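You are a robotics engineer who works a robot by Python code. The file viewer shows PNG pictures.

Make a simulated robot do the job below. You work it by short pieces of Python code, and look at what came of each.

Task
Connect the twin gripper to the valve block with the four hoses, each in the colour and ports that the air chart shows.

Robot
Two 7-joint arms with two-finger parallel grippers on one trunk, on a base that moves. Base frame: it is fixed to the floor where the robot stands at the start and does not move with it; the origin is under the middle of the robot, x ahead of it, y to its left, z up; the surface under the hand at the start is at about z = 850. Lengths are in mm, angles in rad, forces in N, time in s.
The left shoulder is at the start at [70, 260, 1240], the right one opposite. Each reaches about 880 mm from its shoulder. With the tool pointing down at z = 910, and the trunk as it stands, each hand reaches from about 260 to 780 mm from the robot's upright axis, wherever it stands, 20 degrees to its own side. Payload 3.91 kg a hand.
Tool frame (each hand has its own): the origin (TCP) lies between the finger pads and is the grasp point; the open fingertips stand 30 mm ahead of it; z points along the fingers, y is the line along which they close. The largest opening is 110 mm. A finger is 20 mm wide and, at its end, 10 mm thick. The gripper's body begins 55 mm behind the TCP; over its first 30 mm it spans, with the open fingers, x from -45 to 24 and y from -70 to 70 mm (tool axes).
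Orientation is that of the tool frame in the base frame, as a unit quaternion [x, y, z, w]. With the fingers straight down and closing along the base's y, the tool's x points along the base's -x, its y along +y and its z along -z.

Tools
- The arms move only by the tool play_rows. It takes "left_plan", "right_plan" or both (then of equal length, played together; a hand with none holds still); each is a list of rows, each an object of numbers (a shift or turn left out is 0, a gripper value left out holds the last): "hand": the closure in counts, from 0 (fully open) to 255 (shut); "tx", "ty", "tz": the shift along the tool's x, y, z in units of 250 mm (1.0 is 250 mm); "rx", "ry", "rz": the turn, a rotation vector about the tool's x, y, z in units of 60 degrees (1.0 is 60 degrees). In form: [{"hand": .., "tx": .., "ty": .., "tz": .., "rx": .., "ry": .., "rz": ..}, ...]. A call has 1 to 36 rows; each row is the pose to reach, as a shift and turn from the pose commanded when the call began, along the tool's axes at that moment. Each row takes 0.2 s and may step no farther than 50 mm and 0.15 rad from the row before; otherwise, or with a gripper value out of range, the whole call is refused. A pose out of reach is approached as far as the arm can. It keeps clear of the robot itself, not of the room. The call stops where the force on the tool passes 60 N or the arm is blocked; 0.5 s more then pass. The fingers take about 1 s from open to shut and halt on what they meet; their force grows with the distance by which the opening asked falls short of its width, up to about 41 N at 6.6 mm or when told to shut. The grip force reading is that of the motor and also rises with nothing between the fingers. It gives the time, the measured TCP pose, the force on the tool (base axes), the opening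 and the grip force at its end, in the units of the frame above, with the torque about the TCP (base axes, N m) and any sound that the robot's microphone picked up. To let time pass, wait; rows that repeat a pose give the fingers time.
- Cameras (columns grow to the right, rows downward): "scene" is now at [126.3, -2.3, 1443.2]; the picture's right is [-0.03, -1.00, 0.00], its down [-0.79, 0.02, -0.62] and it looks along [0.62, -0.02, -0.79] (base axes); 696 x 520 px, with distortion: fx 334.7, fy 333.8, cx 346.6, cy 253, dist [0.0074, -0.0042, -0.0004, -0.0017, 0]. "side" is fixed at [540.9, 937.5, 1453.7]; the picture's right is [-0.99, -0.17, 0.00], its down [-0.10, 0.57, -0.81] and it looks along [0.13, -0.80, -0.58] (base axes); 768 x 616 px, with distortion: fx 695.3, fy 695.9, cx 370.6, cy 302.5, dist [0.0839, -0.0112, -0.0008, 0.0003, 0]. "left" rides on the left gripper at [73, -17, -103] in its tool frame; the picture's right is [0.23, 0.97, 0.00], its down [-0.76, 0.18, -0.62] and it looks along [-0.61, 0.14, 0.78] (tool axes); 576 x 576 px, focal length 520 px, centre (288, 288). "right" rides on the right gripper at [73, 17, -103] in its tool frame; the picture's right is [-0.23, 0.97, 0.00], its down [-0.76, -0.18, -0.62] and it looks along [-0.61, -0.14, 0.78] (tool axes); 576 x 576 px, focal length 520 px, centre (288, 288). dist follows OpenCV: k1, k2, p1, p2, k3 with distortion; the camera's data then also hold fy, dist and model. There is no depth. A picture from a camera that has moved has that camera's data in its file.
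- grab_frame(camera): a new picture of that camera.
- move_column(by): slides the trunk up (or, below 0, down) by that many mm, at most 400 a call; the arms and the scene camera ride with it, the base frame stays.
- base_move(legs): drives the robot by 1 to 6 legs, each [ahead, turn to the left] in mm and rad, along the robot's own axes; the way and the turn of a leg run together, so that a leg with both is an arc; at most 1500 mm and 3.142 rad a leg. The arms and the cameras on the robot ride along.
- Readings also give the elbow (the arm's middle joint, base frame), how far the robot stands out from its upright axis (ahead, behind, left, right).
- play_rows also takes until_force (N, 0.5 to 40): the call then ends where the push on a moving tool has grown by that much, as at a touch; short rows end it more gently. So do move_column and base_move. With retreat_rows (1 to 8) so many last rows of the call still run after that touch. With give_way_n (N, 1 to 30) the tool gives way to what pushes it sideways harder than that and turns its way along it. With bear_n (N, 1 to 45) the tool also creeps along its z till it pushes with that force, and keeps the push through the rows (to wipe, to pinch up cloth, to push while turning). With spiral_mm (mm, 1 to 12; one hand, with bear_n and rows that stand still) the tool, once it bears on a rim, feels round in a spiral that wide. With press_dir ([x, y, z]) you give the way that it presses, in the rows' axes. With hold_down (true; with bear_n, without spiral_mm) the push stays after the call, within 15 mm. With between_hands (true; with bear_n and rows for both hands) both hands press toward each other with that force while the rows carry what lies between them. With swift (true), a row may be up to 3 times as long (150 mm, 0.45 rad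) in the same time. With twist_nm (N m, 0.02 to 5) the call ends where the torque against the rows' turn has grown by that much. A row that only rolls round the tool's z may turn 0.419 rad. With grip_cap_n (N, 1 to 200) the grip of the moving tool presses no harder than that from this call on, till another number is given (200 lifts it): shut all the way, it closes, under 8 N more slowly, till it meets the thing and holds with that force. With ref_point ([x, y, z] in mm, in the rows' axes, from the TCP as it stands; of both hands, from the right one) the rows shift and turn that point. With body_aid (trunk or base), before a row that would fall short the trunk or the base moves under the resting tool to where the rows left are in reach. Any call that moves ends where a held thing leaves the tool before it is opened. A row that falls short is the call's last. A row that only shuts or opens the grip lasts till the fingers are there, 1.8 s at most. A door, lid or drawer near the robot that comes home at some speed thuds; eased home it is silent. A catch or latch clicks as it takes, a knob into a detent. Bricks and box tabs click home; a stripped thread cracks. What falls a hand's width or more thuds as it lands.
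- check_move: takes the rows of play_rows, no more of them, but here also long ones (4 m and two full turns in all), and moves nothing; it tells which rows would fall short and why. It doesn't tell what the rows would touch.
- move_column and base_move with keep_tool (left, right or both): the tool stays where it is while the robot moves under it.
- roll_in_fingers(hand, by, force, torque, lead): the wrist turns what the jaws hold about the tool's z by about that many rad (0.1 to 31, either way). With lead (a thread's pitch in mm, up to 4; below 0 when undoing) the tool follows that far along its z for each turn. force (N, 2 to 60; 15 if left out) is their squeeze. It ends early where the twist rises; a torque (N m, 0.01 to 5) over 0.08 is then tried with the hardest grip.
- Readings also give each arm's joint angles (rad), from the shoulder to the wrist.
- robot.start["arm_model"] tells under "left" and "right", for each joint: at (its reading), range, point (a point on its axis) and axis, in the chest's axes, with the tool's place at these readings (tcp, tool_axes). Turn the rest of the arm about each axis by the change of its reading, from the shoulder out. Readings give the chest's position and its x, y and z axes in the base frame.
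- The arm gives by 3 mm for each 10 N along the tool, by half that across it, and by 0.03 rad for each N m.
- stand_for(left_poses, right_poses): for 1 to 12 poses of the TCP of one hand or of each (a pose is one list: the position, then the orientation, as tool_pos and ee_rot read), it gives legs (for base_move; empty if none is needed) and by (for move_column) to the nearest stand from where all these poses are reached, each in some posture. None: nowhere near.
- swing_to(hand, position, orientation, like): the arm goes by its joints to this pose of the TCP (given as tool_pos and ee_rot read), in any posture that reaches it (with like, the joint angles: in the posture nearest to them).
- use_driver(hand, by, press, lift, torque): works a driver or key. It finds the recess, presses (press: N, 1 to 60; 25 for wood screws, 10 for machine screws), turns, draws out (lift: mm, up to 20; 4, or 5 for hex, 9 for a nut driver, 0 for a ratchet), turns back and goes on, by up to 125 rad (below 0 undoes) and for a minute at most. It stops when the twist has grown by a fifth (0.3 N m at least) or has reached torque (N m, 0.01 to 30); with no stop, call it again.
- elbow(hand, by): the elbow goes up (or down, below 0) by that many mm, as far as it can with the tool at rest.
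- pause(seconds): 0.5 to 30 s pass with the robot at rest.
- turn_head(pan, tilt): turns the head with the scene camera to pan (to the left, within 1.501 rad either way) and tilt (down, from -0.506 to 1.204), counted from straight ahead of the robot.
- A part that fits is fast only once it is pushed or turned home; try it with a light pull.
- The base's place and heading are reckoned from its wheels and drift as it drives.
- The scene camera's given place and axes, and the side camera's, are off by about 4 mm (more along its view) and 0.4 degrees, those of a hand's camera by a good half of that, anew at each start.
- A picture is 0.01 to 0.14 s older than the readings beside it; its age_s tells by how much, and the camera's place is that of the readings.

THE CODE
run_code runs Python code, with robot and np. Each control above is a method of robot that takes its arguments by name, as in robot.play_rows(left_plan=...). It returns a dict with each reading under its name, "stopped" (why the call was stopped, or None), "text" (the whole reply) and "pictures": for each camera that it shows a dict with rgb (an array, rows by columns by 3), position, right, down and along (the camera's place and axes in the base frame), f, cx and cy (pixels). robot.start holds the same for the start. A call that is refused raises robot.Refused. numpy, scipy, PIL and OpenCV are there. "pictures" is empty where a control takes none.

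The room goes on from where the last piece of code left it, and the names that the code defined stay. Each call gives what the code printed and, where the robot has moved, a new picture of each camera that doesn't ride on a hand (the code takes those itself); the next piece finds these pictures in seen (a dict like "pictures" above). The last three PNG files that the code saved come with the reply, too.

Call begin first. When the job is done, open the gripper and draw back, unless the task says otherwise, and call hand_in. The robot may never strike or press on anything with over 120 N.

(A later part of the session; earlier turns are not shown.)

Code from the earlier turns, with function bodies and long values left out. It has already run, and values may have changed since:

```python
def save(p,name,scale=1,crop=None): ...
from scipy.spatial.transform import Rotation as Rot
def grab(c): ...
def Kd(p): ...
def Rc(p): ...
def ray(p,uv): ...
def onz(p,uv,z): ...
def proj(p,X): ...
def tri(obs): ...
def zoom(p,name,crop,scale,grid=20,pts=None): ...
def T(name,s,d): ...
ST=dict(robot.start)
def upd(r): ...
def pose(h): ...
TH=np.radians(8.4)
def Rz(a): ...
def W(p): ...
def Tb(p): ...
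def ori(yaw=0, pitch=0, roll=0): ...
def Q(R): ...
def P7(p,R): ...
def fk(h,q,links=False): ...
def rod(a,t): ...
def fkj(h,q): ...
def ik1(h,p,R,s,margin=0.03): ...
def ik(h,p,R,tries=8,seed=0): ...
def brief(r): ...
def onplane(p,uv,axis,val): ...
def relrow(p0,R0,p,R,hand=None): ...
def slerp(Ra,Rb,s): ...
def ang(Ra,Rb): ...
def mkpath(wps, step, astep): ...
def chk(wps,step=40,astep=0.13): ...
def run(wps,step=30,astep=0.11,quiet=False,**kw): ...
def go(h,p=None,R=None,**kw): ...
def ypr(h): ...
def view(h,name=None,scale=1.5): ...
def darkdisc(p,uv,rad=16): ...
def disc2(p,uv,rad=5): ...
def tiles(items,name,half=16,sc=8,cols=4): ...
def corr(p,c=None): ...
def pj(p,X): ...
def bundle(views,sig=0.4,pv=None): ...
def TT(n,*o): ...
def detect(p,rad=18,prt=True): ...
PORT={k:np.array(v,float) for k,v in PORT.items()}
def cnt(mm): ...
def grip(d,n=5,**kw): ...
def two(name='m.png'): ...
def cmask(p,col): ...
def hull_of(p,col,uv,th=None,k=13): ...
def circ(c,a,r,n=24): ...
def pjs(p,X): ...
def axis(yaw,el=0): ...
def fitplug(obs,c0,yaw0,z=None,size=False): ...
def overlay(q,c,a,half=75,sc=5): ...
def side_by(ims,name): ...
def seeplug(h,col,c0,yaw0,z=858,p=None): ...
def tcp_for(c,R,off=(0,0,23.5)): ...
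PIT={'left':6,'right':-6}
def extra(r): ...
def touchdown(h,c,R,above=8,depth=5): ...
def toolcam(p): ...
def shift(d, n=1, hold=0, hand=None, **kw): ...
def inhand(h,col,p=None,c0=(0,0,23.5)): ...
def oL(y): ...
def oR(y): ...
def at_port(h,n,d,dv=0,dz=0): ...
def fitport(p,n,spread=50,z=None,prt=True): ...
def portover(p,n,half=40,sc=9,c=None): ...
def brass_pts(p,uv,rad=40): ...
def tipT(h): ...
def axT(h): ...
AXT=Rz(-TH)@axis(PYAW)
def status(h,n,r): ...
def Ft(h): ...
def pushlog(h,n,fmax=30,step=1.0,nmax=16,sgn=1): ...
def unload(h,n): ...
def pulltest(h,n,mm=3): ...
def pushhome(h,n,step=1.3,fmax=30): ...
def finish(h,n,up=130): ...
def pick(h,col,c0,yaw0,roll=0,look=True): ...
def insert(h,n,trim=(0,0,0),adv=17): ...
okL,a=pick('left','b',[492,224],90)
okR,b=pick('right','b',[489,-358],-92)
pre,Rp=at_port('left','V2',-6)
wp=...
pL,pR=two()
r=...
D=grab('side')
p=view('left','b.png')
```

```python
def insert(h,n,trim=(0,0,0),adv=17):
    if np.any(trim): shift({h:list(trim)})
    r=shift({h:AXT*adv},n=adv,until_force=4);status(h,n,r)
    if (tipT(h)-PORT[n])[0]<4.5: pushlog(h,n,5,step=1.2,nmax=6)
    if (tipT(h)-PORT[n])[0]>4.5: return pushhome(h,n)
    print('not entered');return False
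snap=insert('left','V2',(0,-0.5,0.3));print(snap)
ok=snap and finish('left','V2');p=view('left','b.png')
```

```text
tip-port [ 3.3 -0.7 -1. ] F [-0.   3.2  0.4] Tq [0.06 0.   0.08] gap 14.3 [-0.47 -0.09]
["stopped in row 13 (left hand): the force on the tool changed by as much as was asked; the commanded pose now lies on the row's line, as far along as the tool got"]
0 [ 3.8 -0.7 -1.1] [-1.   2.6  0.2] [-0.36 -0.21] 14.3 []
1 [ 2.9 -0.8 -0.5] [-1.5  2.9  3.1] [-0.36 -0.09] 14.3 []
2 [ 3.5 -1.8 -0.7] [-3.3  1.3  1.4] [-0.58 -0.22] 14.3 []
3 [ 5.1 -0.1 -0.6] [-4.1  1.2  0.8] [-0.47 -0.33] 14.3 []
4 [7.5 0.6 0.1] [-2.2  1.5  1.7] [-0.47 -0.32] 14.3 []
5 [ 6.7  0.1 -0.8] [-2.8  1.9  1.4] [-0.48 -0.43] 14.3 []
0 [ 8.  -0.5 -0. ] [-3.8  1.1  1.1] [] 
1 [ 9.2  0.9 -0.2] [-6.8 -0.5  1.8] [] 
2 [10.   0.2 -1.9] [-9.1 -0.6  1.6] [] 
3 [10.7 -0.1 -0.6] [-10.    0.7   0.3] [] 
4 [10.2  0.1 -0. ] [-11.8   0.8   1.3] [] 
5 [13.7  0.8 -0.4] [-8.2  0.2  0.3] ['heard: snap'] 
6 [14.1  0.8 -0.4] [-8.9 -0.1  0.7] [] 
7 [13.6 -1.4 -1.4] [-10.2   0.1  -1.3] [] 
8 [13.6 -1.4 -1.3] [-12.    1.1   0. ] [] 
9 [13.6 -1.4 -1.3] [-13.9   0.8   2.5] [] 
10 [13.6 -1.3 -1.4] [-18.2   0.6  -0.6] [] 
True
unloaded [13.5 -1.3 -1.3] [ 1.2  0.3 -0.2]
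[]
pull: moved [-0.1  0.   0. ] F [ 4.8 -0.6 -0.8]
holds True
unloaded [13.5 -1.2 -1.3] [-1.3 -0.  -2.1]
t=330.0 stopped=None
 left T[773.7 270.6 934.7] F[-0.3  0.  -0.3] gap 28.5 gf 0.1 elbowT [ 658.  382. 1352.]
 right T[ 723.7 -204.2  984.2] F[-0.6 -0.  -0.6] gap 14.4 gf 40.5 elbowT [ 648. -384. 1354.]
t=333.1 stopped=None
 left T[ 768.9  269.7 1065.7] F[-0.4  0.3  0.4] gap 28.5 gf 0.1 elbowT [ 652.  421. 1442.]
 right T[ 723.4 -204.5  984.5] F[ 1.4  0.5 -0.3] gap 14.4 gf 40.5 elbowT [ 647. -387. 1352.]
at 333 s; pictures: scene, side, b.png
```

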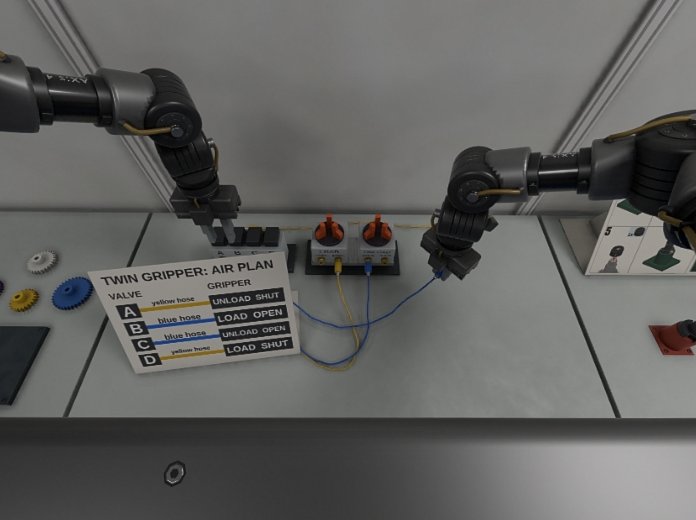

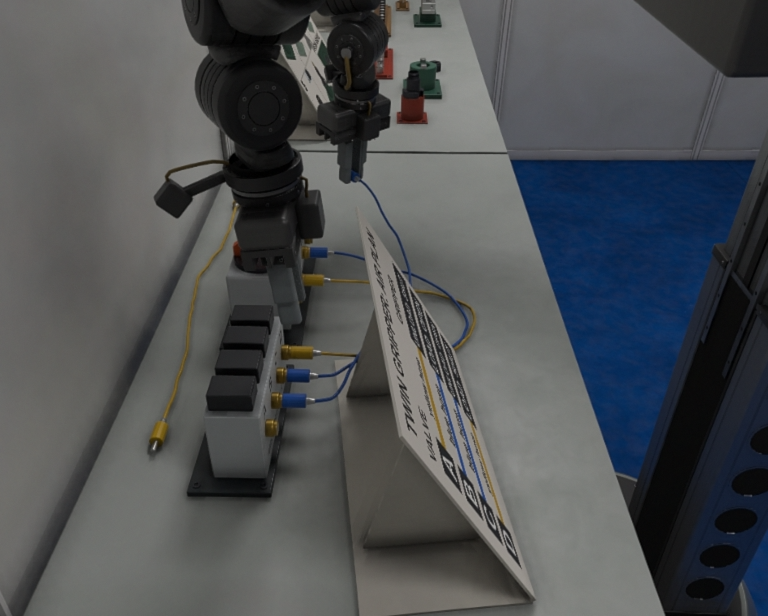

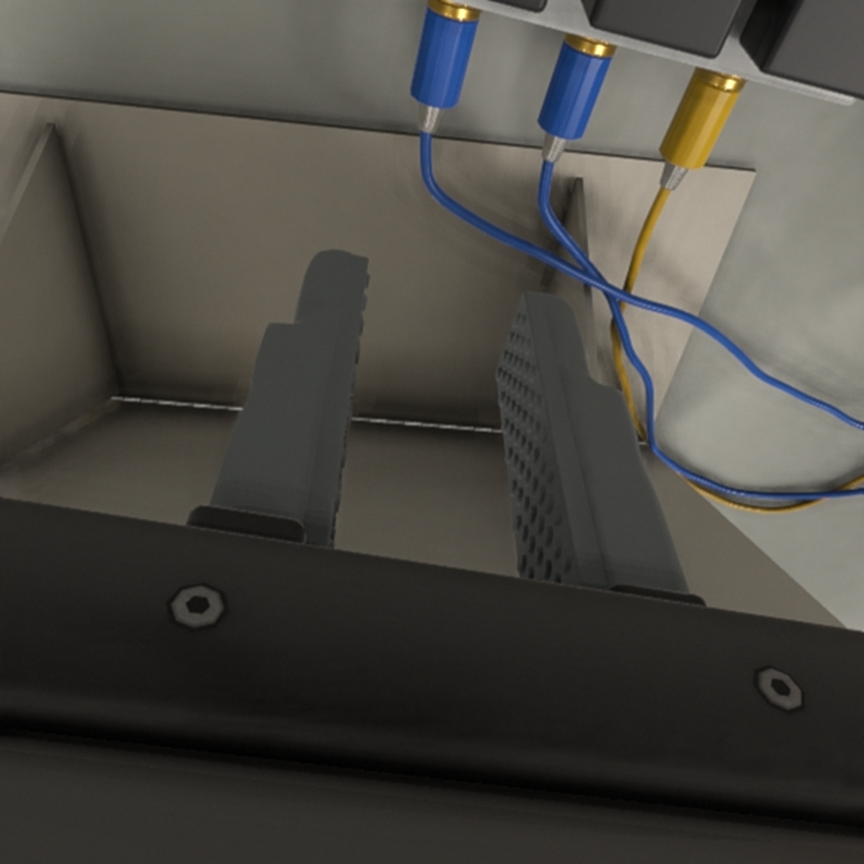

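```python
wp={'left':[([770,275,1160],oL(0)),([620,330,1180],oL(30))]}
if 'every row' in chk(wp)['text']: r=run(wp,quiet=True)
pre,Rp=at_port('right','LO',-5.5);print(pre)
wp={'right':[([738,-160,985],oR(0)),([742,-80,980],oR(25)),([750,10,975],oR(5)),([753,pre[1],968],Rp)]}
if 'every row' in chk(wp)['text']:
    r=run({'right':wp['right'][:3]},step=16,astep=0.09)
    if not r['bad']: r=run({'right':wp['right'][3:]},step=6,until_force=4)
upd(robot.pause(seconds=0.5))
p=view('right','b.png');fitport(p,'LO')
```

```text
CHECK 8 every row is in reach
[746.312  69.929 935.034]
CHECK 16 every row is in reach
t=341.9 stopped=None
 left T[ 621.5  330.9 1180.3] F[-0.   0.5 -0.8] gap 28.5 gf 0.1 elbowT [ 547.  551. 1507.]
 right T[748.9   9.7 976.7] F[ 0.1  0.1 -0.2] gap 14.4 gf 41.0 elbowT [ 664. -196. 1340.]
t=344.9 stopped=None
 left T[ 621.5  331.3 1180.2] F[-0.5 -0.5  0.1] gap 28.5 gf 0.1 elbowT [ 547.  551. 1507.]
 right T[753.3  68.3 969.2] F[-0.3  0.6  0.4] gap 14.4 gf 41.0 elbowT [ 647. -129. 1324.]
LO at [781.6  68.7 911.8] rms 0.46 tool [21.6 -1.  61. ]
at 345 s; pictures: scene, side, b.png
```

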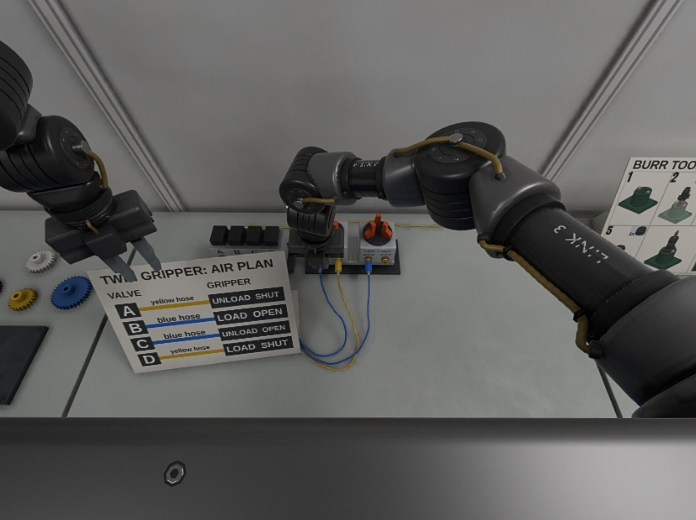

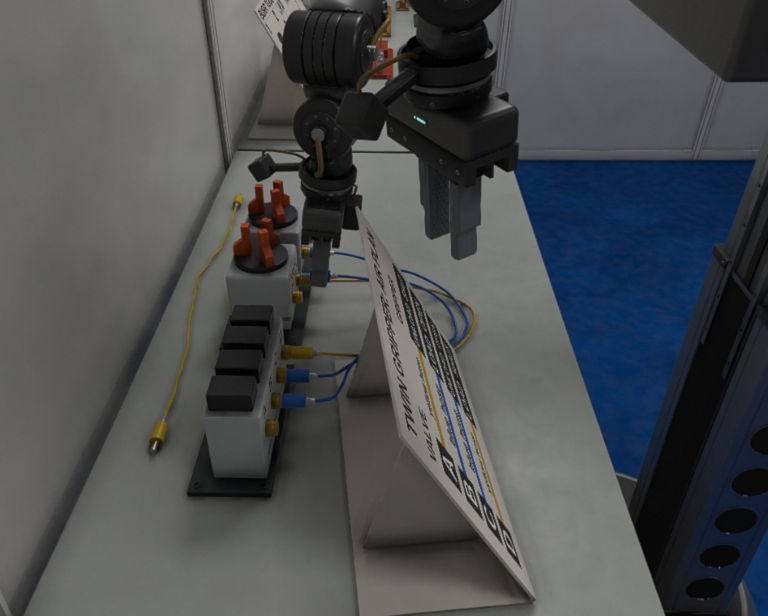

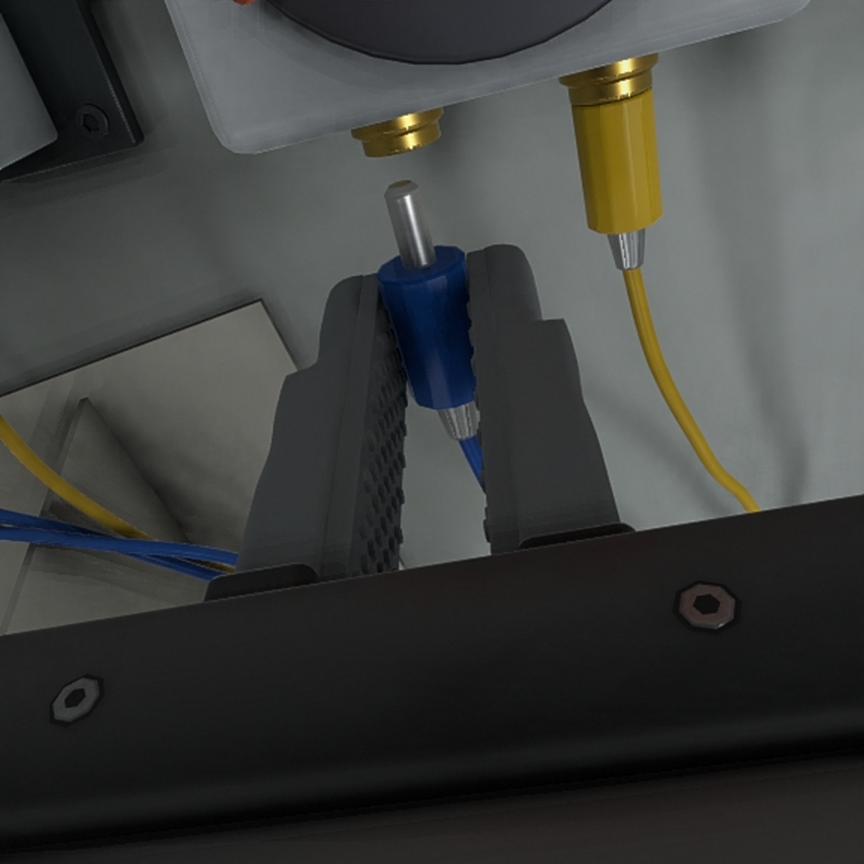

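```python
r=shift({'right':[-7,1.0,-17]},n=5,until_force=4);status('right','LO',r)
if not r['stopped']: r=shift({'right':[0,0,-16.8]},n=5,until_force=4);status('right','LO',r)
upd(robot.pause(seconds=0.5))
p=view('right','b.png');fitport(p,'LO')
D=grab('side');zoom(D,'a.png',(275,255,375,335),10,grid=10)
```

```text
tip-port [-5.4  0.7 17.4] F [ 0.   0.7 -0.2] Tq [ 0.01  0.02 -0.02] gap 14.4 [-0.82  0.09]
[]
tip-port [-3.5 -0.6 -1.5] F [-0.3  0.7  0.2] Tq [-0.   -0.02  0.01] gap 14.4 [-0.81 -0.02]
[]
LO at [782.7  69.6 911.8] rms 0.56 tool [31.2 -0.1 26.4]
at 349 s; pictures: scene, side, b.png, a.png
```

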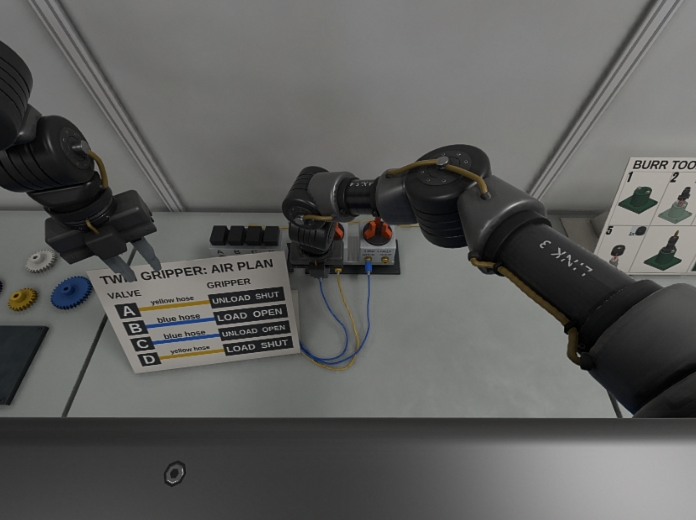

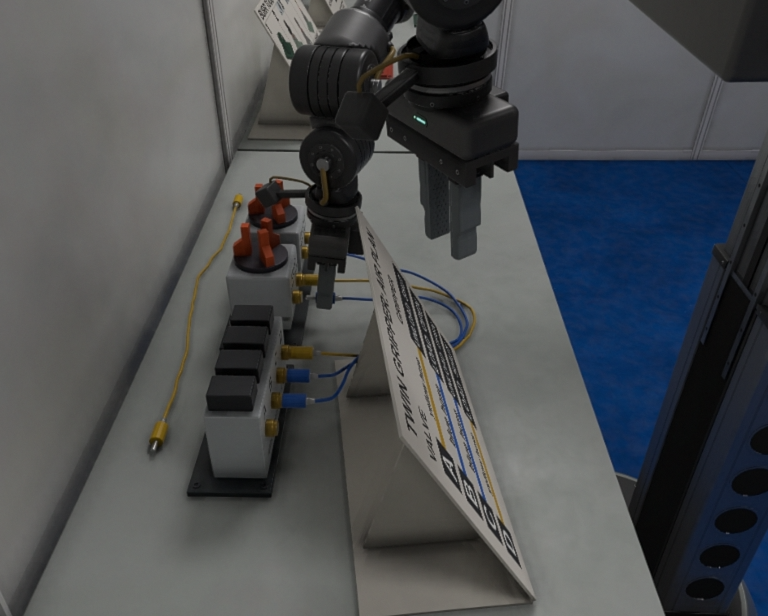

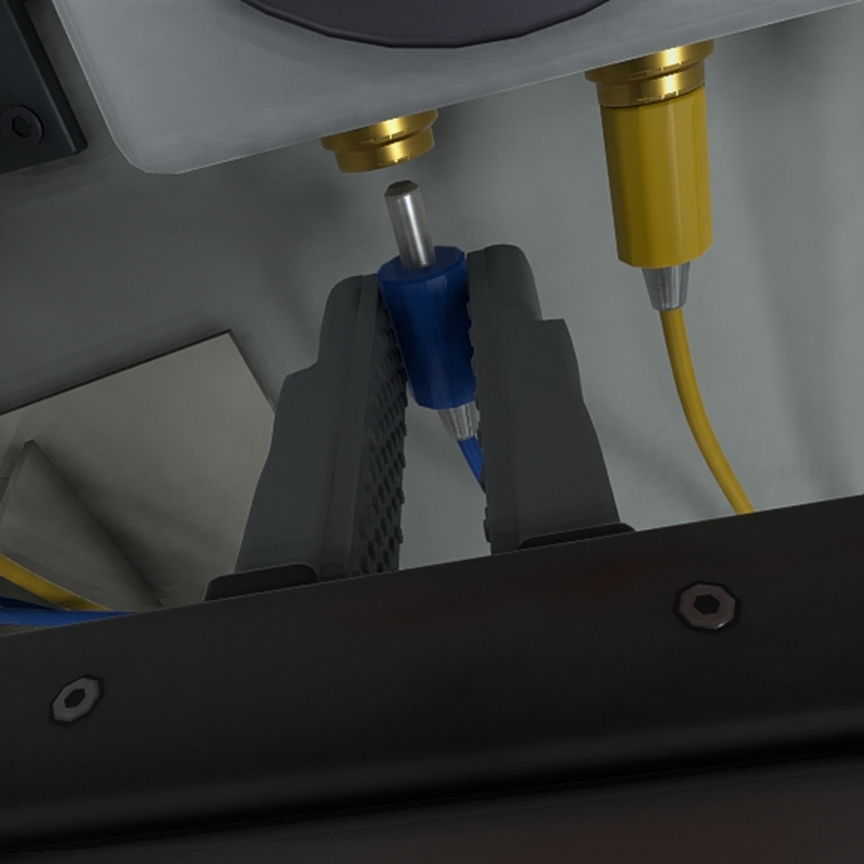

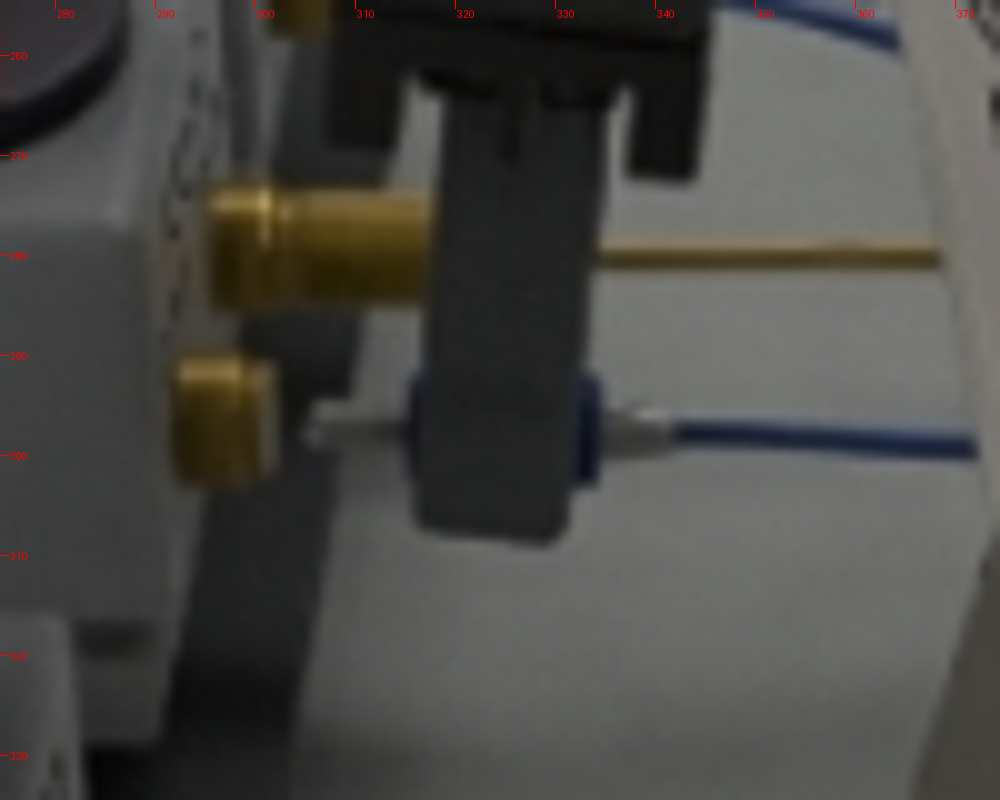

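```python
snap=insert('right','LO',(0,0,0.7),adv=14);print(snap)
ok=snap and finish('right','LO');p=view('right','b.png')
```

```text
tip-port [ 4.1  0.8 -1.1] F [ 0.2 -0.2  1.2] Tq [ 0.01 -0.02  0.01] gap 14.4 [-0.82  0.09]
["stopped in row 10 (right hand): the force on the tool changed by as much as was asked; the commanded pose now lies on the row's line, as far along as the tool got"]
0 [ 4.5  0.8 -1.1] [-1.5  0.7  0.2] [-0.7  -0.02] 14.4 []
1 [ 4.7  0.2 -0.6] [-1.6  0.1 -0.6] [-0.82 -0.03] 14.4 []
2 [ 6.1 -0.  -0.6] [-3.2 -0.1  0.5] [-0.82 -0.14] 14.4 []
3 [ 6.5 -0.1 -0.6] [-3.9 -0.4  0.3] [-0.82 -0.14] 14.4 []
4 [6.4 0.3 0.8] [-2.5 -2.   0.3] [-0.82 -0.14] 14.4 []
5 [ 8.4  0.5 -0.8] [-3.5 -1.6  1.5] [-0.71 -0.14] 14.4 []
0 [ 9.  -0.9 -0.1] [-4.9 -0.4  0.1] [] 
1 [ 8.7  0.2 -0.3] [-7.1  0.  -0.9] [] 
2 [ 8.8  0.2 -0.4] [-7.4  0.6  0.1] [] 
3 [ 9.6  0.1 -0. ] [-10.1  -0.8  -1.2] [] 
4 [ 9.8  0.1 -0.1] [-10.1   0.1  -1.3] [] 
5 [11.   0.6  0.6] [-11.7  -0.4  -1.6] [] 
6 [14.7 -0.6 -0.1] [-10.1   0.9   0.3] ['heard: snap'] 
7 [15.2 -0.6 -0.1] [-10.1  -0.   -0.4] [] 
8 [15.7 -0.4  0.3] [-13.1  -0.3   0.4] [] 
9 [15.7 -0.5  0.4] [-14.6  -0.6   0.2] [] 
10 [15.8 -0.5  0.3] [-17.3  -1.4   1.2] [] 
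True
unloaded [15.7 -0.5  0.3] [ 0.4  0.2 -0.6]
[]
pull: moved [ 0.1  1.3 -0.8] F [ 8.7 -0.4  0.5]
holds True
unloaded [15.7  0.7 -0.6] [ 0.5 -0.6 -0.4]
t=367.4 stopped=None
 left T[ 620.9  330.8 1180.6] F[ 0.4  0.8 -0.3] gap 28.5 gf 0.0 elbowT [ 547.  551. 1507.]
 right T[767.8  71.  934.4] F[ 0.5 -0.1 -0.5] gap 28.4 gf 0.0 elbowT [ 632. -109. 1303.]
t=370.5 stopped=None
 left T[ 620.8  330.9 1180.6] F[-0.2 -0.2 -0.4] gap 28.5 gf 0.1 elbowT [ 547.  551. 1507.]
 right T[ 764.3   71.6 1063.4] F[ 0.5 -0.1 -0.1] gap 28.4 gf 0.0 elbowT [ 662. -145. 1386.]
at 370 s; pictures: scene, side, b.png
```

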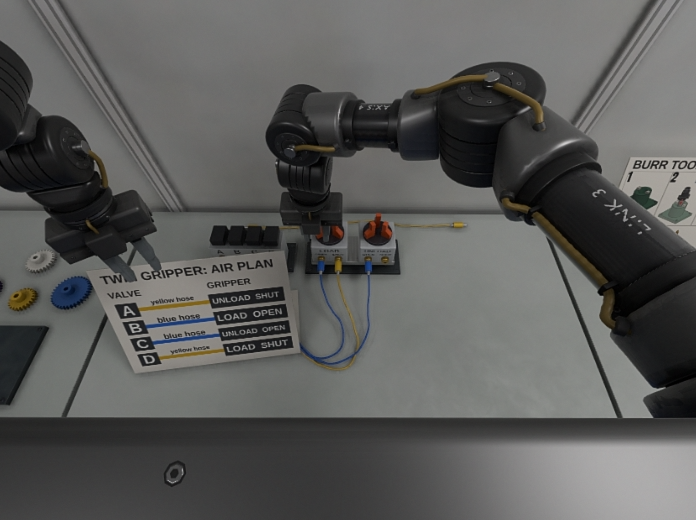

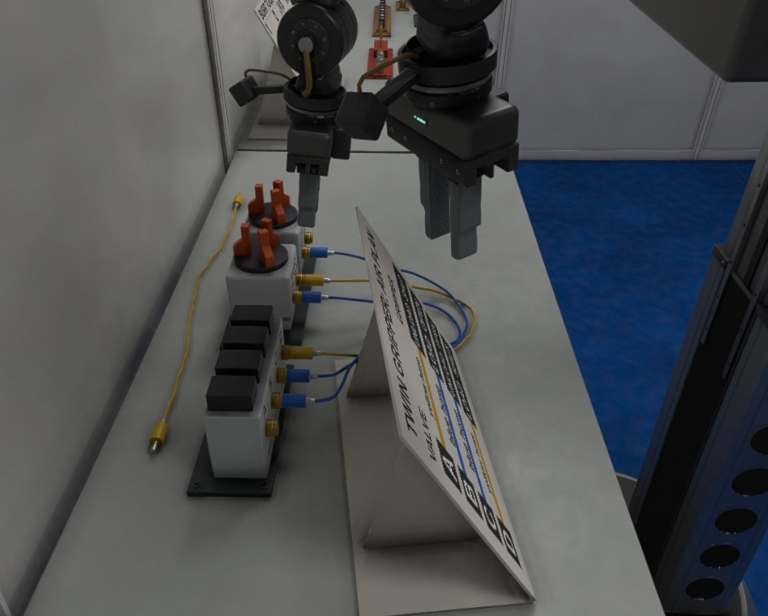

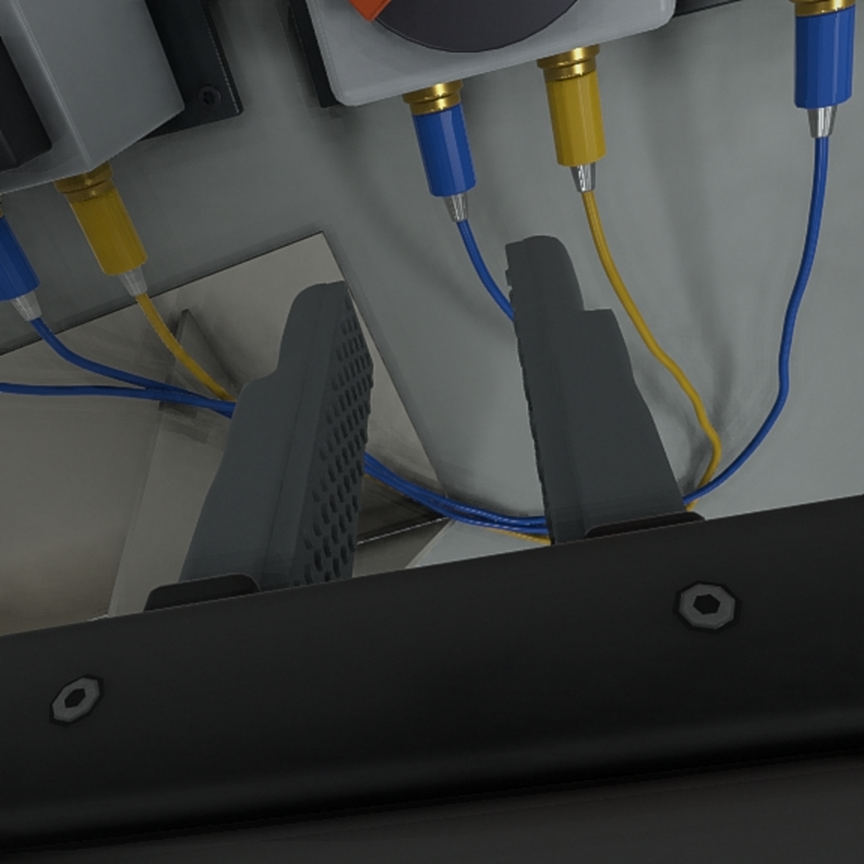

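```python
wp={'right':[([760,-60,1080],oR(-10)),([800,-250,1080],oR(-70)),([860,-290,1020],oR(-90))]}
if 'every row' in chk(wp)['text']: r=run(wp)
upd(robot.pause(seconds=0.5))
pR=view('right','b.png');S=grab('scene');D=grab('side')
zoom(S,'a.png',(440,0,696,260),4);zoom(D,'c.png',(160,0,440,260),4)
```

```text
CHECK 16 every row is in reach
t=374.7 stopped=None
 left T[ 621.7  330.7 1180.4] F[-0.6 -1.   0.2] gap 28.5 gf 0.1 elbowT [ 548.  551. 1507.]
 right T[ 858.8 -292.7 1020.1] F[ 0.1 -0.2 -1.1] gap 28.4 gf 0.1 elbowT [ 659. -357. 1386.]
at 375 s; pictures: scene, side, b.png, a.png, c.png
```

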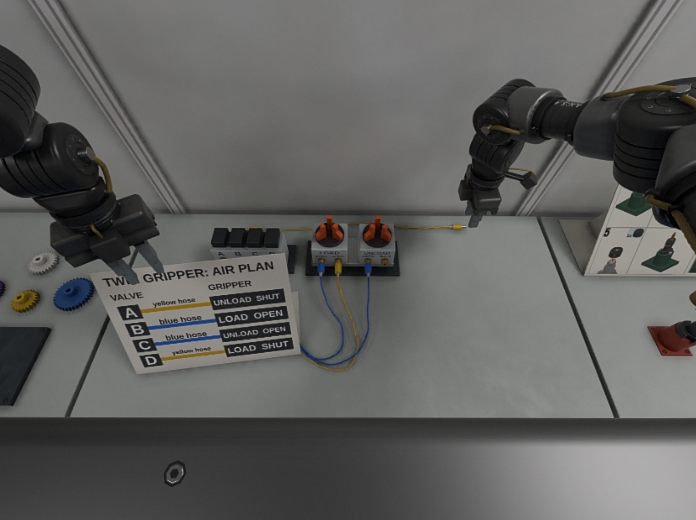

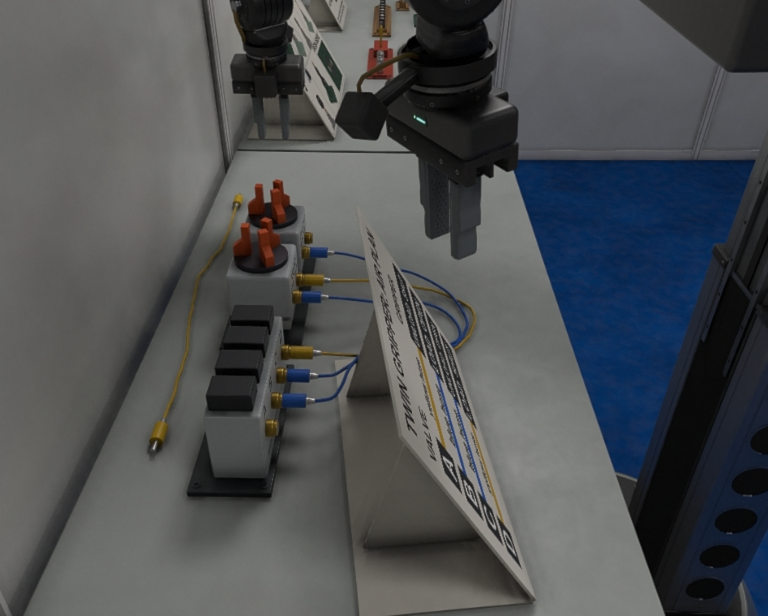

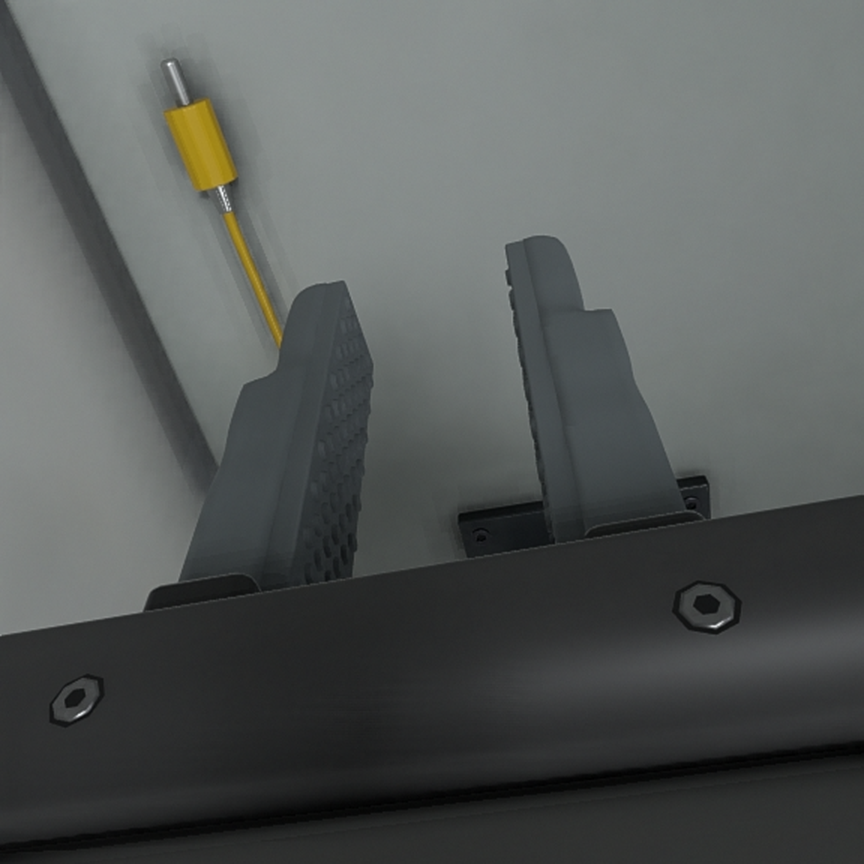

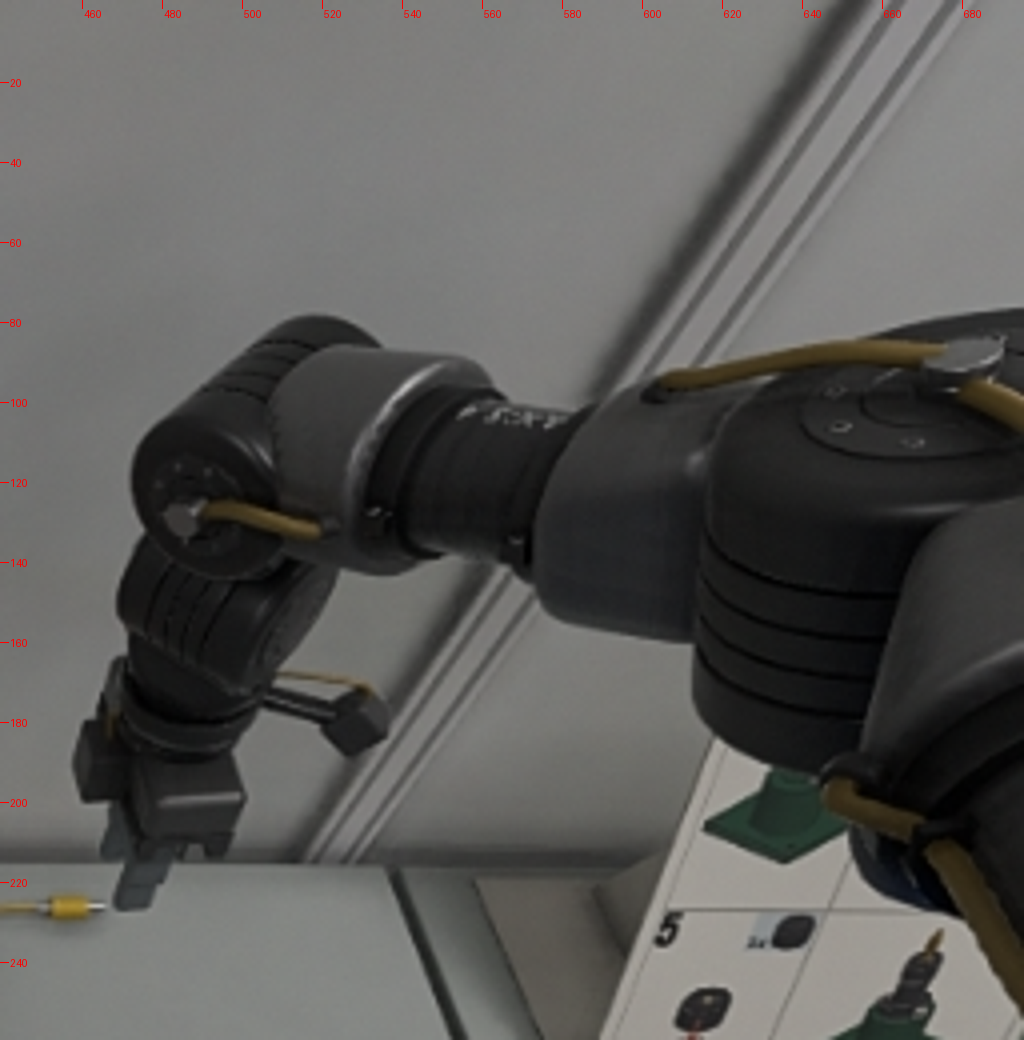

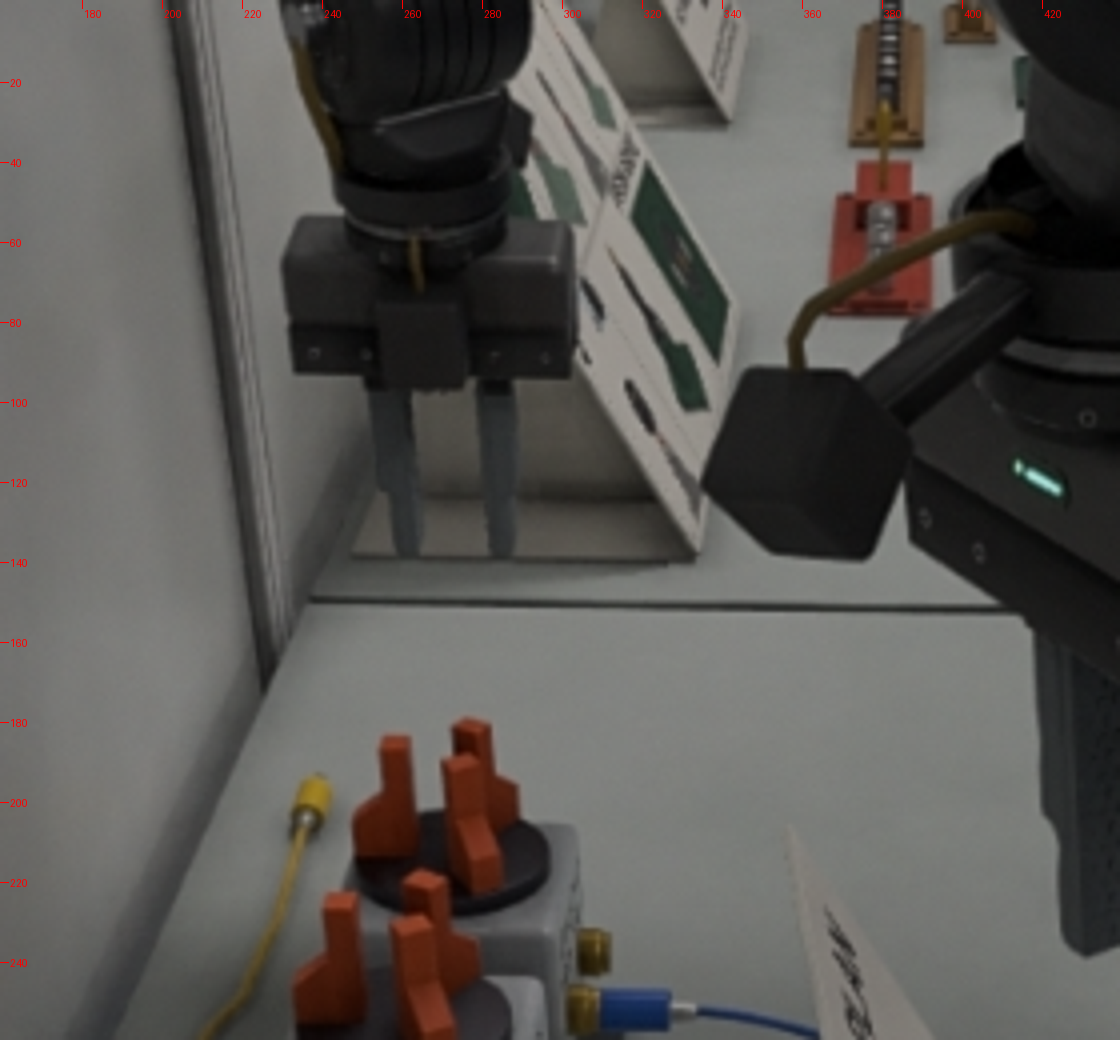

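```python
qR=corr(pR)
print('table back edge',[Tb(onz(qR,uv,850)).round(0) for uv in[(20,10),(80,165),(143,305)]])
x,im=seeplug('right','y',Tb(onz(qR,(134,96),857.5)),-88,z=857.5,p=pR);Y2R=x
def hline(p,uvs):
    o=Tb(p['position']);ds=[(Rz(-TH)@ray(p,uv)[1])[:2] for uv in uvs];ds=[d/np.linalg.norm(d) for d in ds]
    print('  az',[round(np.degrees(np.arctan2(d[1],d[0])),2) for d in ds]);return o[:2],np.mean(ds,0)
def cross(a,b):
    t=np.linalg.solve(np.c_[a[1],-b[1]],b[0]-a[0]);return a[0]+t[0]*a[1]
# wall-side edge of the post's dark (left) flank, and its front edge
print('post root',cross(hline(S,[(649,0),(586,100),(511,214)]),hline(D,[(202,0),(213,90),(222,160)])))
print('post front',cross(hline(S,[(656,0),(591,100),(515,214)]),hline(D,[(207,0),(218,90),(226,160)])))
P=Tb(pose('right')[0]);print(P,onplane(D,(230,70),1,P[1]+33),onplane(D,(303,70),1,P[1]+33))
print('valve rear',onplane(D,(204,416),1,341),onplane(D,(206,394),1,333))
x,e=tri([(S,(458,226.3)),(D,(237,199))]);print(Tb(x),e)
print('Y2L',Tb(onz(D,(158.5,432),857.5)),Tb(onz(D,(153.5,447),857.5)))
cu=Tb(ST['chest position']);print('chest',cu)
for du,cz in[(0,1300),(0,1340),(50,1340),(50,1380),(70,1400)]:
    print(du,cz)
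    for h,p,R in[('left',[932,271,881],oL(92)),('right',[936,-305,881],oR(-88))]:
        e,q=ik(h,np.array(p)-[cu[0]+du,cu[1],cz],Rz(-TH)@R);print('  ',h,round(e,1),q.round(2),(fkj(h,q)[2][3:6]+[cu[0]+du,cu[1],cz]).round(0).tolist())
```

```text
table back edge [array([ 978., -362.,  850.]), array([ 984., -285.,  850.]), array([ 985., -188.,  850.])]
plug [ 936.9  -313.55  857.5   -89.7     7.55   25.2 ] rms 0.37
  az [np.float64(-38.21), np.float64(-38.34), np.float64(-38.18)]
  az [np.float64(-76.24), np.float64(-76.11), np.float64(-76.05)]
post root [1006.178 -505.045]
  az [np.float64(-38.84), np.float64(-38.91), np.float64(-38.85)]
  az [np.float64(-76.6), np.float64(-76.5), np.float64(-76.38)]
post front [ 998.467 -510.548]
[ 858.444 -292.745 1020.2  ] [ 914.948 -259.745 1107.643] [ 800.157 -259.745 1109.225]
valve rear [851.089 341.    947.513] [847.758 333.    970.25 ]
[ 942.585 -320.477  850.57 ] [2.7941379251409497, 2.7941379251407965]
Y2L [929.686 277.15  857.5  ] [929.005 300.195 857.5  ]
chest [ 231.116   12.573 1427.9  ]
0 1300
   left 0.0 [ 1.2   0.11 -0.13  0.06 -0.74 -1.17 -0.89] [[663.0, 309.0, 1194.0], [874.0, 337.0, 1096.0], [931.0, 291.0, 1070.0]]
   right 0.0 [ 1.22  0.13 -0.3   0.06 -0.64 -1.19 -1.01] [[664.0, -287.0, 1197.0], [876.0, -322.0, 1103.0], [935.0, -285.0, 1070.0]]
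0 1340
   left 0.0 [ 1.11  0.07  0.01  0.11 -0.36 -1.21 -1.26] [[654.0, 298.0, 1202.0], [861.0, 313.0, 1095.0], [931.0, 291.0, 1070.0]]
   right 0.0 [ 1.08  0.07 -0.11  0.19 -0.09 -1.26 -1.54] [[649.0, -272.0, 1191.0], [861.0, -288.0, 1093.0], [935.0, -285.0, 1070.0]]
50 1340
   left 0.0 [ 1.29  0.22 -1.78  0.52 -1.16  0.18  0.39] [[710.0, 325.0, 1229.0], [926.0, 286.0, 1147.0], [931.0, 291.0, 1070.0]]
   right 0.0 [ 1.32  0.17 -2.03  0.44 -1.15  0.23  0.36] [[713.0, -285.0, 1232.0], [928.0, -261.0, 1143.0], [935.0, -285.0, 1070.0]]
50 1380
   left 0.0 [ 1.26  0.13 -2.15  0.43 -0.93  0.48  0.57] [[706.0, 296.0, 1248.0], [913.0, 268.0, 1142.0], [931.0, 291.0, 1070.0]]
   right 0.0 [ 1.27  0.09 -2.47  0.4  -0.87  0.55  0.64] [[706.0, -264.0, 1246.0], [910.0, -247.0, 1132.0], [935.0, -285.0, 1070.0]]
70 1400
   left 0.0 [ 1.19  0.19 -1.83  0.46 -1.04  0.21  0.39] [[718.0, 313.0, 1251.0], [925.0, 284.0, 1147.0], [931.0, 291.0, 1070.0]]
   right 0.0 [ 1.22  0.14 -2.15  0.4  -1.01  0.3   0.44] [[720.0, -276.0, 1253.0], [925.0, -257.0, 1142.0], [935.0, -285.0, 1070.0]]
at 375 s; pictures: none, as the robot has not moved
```

```python
wp={'left':[([800,290,1150],oL(88))],'right':[([840,-300,1050],oR(-90))]}
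if 'every row' in chk(wp)['text']: r=run(wp)
r=brief(robot.base_move(legs=[[60,0]],keep_tool='both'));extra(r)
r=brief(robot.move_column(by=-85,keep_tool='both'));extra(r)
r=brief(robot.pause(seconds=1.5));print(Tb(r['chest position']),r['robot x, y, heading'],r['left_joint angles'],r['right_joint angles'])
```

```text
CHECK 8 every row is in reach
t=377.7 stopped=None
 left T[ 801.1  290.5 1147.5] F[ 0.4  0.1 -0.5] gap 28.5 gf 0.1 elbowT [ 625.  467. 1474.]
 right T[ 840.7 -298.7 1052.4] F[ 1.2 -0.2  0.6] gap 28.4 gf 0.0 elbowT [ 654. -377. 1402.]
t=379.5 stopped=None
 left T[ 803.4  288.3 1148. ] F[-0.1  0.7 -0.2] gap 28.5 gf 0.1 elbowT [ 665.  497. 1477.]
 right T[ 841.8 -299.8 1051. ] F[ 0.5 -0.4 -0.1] gap 28.4 gf 0.2 elbowT [ 692. -428. 1406.]
[]
t=381.4 stopped=None
 left T[ 801.1  287.9 1150.3] F[-0.1  0.3 -0.1] gap 28.5 gf 0.0 elbowT [ 650.  500. 1441.]
 right T[ 841.4 -299.2 1053. ] F[ 0.2  0.1 -0.2] gap 28.4 gf 0.1 elbowT [ 686. -437. 1377.]
[]
t=382.9 stopped=None
 left T[ 801.2  287.7 1149.9] F[ 0.6 -0.2  0.3] gap 28.5 gf 0.1 elbowT [ 650.  500. 1441.]
 right T[ 841.4 -299.3 1052.5] F[-0.2  0.5  0.2] gap 28.4 gf 0.1 elbowT [ 686. -437. 1377.]
[ 291.553   11.128 1343.4  ] [288.1, 49.5, 0.14] [1.941, 0.733, -1.901, 1.881, -1.316, 0.283, 1.126] [1.696, 0.581, -1.897, 1.593, -1.408, 0.045, 0.99]
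at 383 s; pictures: scene, side
```

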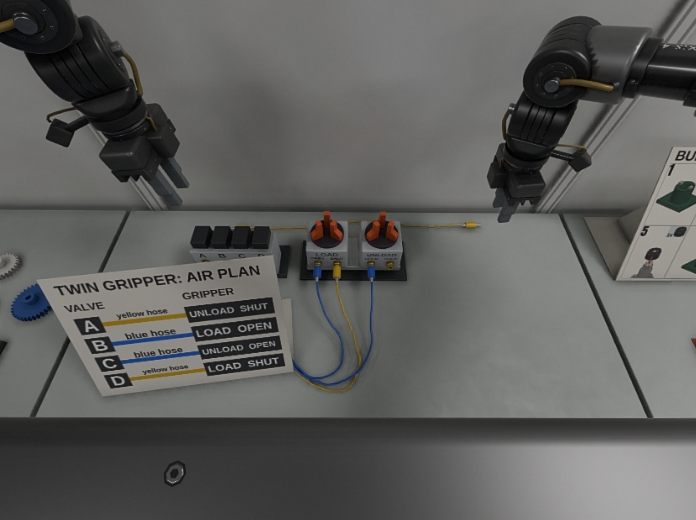

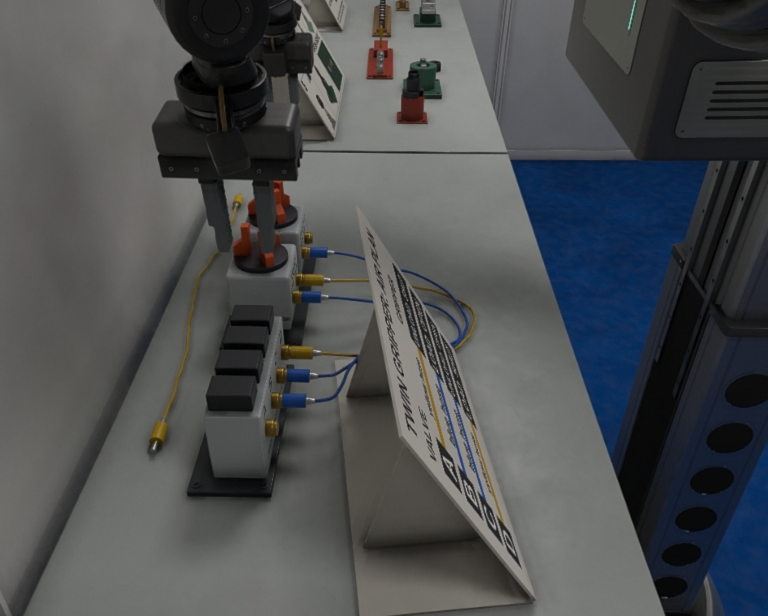

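```python
ROLL={'left':-4.,'right':4.}
def og(h,yaw): return Rot.from_rotvec(axis(yaw)*np.radians(ROLL[h])).as_matrix()@ori(yaw,PIT[h])
print(Rz(-TH)@-og('left',90)[:,2],Rz(-TH)@-og('right',-90)[:,2])
grip({'left':30,'right':30},2)
wp={'left':[([905,277,1080],og('left',92)),([922,277,990],og('left',92)),([928,277,881],og('left',92))],
    'right':[([910,-311,1010],og('right',-90)),([928,-311,960],og('right',-90)),([935,-311,881],og('right',-90))]}
if 'every row' in chk(wp)['text']:
    r=run({h:wp[h][:1] for h in wp},step=18)
    if not r['bad']: r=run({h:wp[h][1:2] for h in wp},step=8,until_force=5)
upd(robot.pause(seconds=0.5));pL,pR=two()
def links(h):
    A=np.array(ST['chest axes']).T;pts=fkj(h,ST[h+'_joint angles'])[2]
    return [Tb(np.array(ST['chest position'])+A@p).round(0).tolist() for p in pts[3:6]]
print(links('left'),links('right'))
```

```text
[-0.069  0.105  0.992] [-0.069  0.105  0.992]
t=383.9 stopped=None
 left T[ 802.   287.8 1149.6] F[ 0.  -0.5 -0.3] gap 30.5 gf 0.1 elbowT [ 650.  499. 1443.]
 right T[ 842.6 -298.9 1051.6] F[-0.2  0.8  0.5] gap 30.5 gf 0.1 elbowT [ 686. -437. 1377.]
CHECK 10 every row is in reach
t=385.7 stopped=None
 left T[ 904.8  277.4 1079.6] F[ 0.1  0.5 -0.8] gap 30.5 gf 0.0 elbowT [ 699.  442. 1404.]
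 right T[ 909.4 -310.6 1009.6] F[ 0.4  0.1 -0.4] gap 30.5 gf 0.1 elbowT [ 708. -400. 1360.]
t=389.8 stopped=None
 left T[922.7 277.1 989.9] F[-1.2  0.2 -0.1] gap 30.5 gf 0.1 elbowT [ 714.  419. 1342.]
 right T[ 928.3 -311.8  960.1] F[ 0.1 -1.3 -0.3] gap 30.5 gf 0.1 elbowT [ 715. -377. 1322.]
[[713.0, 419.0, 1342.0], [891.0, 295.0, 1254.0], [907.0, 296.0, 1178.0]] [[714.0, -377.0, 1322.0], [902.0, -278.0, 1224.0], [913.0, -292.0, 1148.0]]
at 390 s; pictures: scene, side, m.png
```

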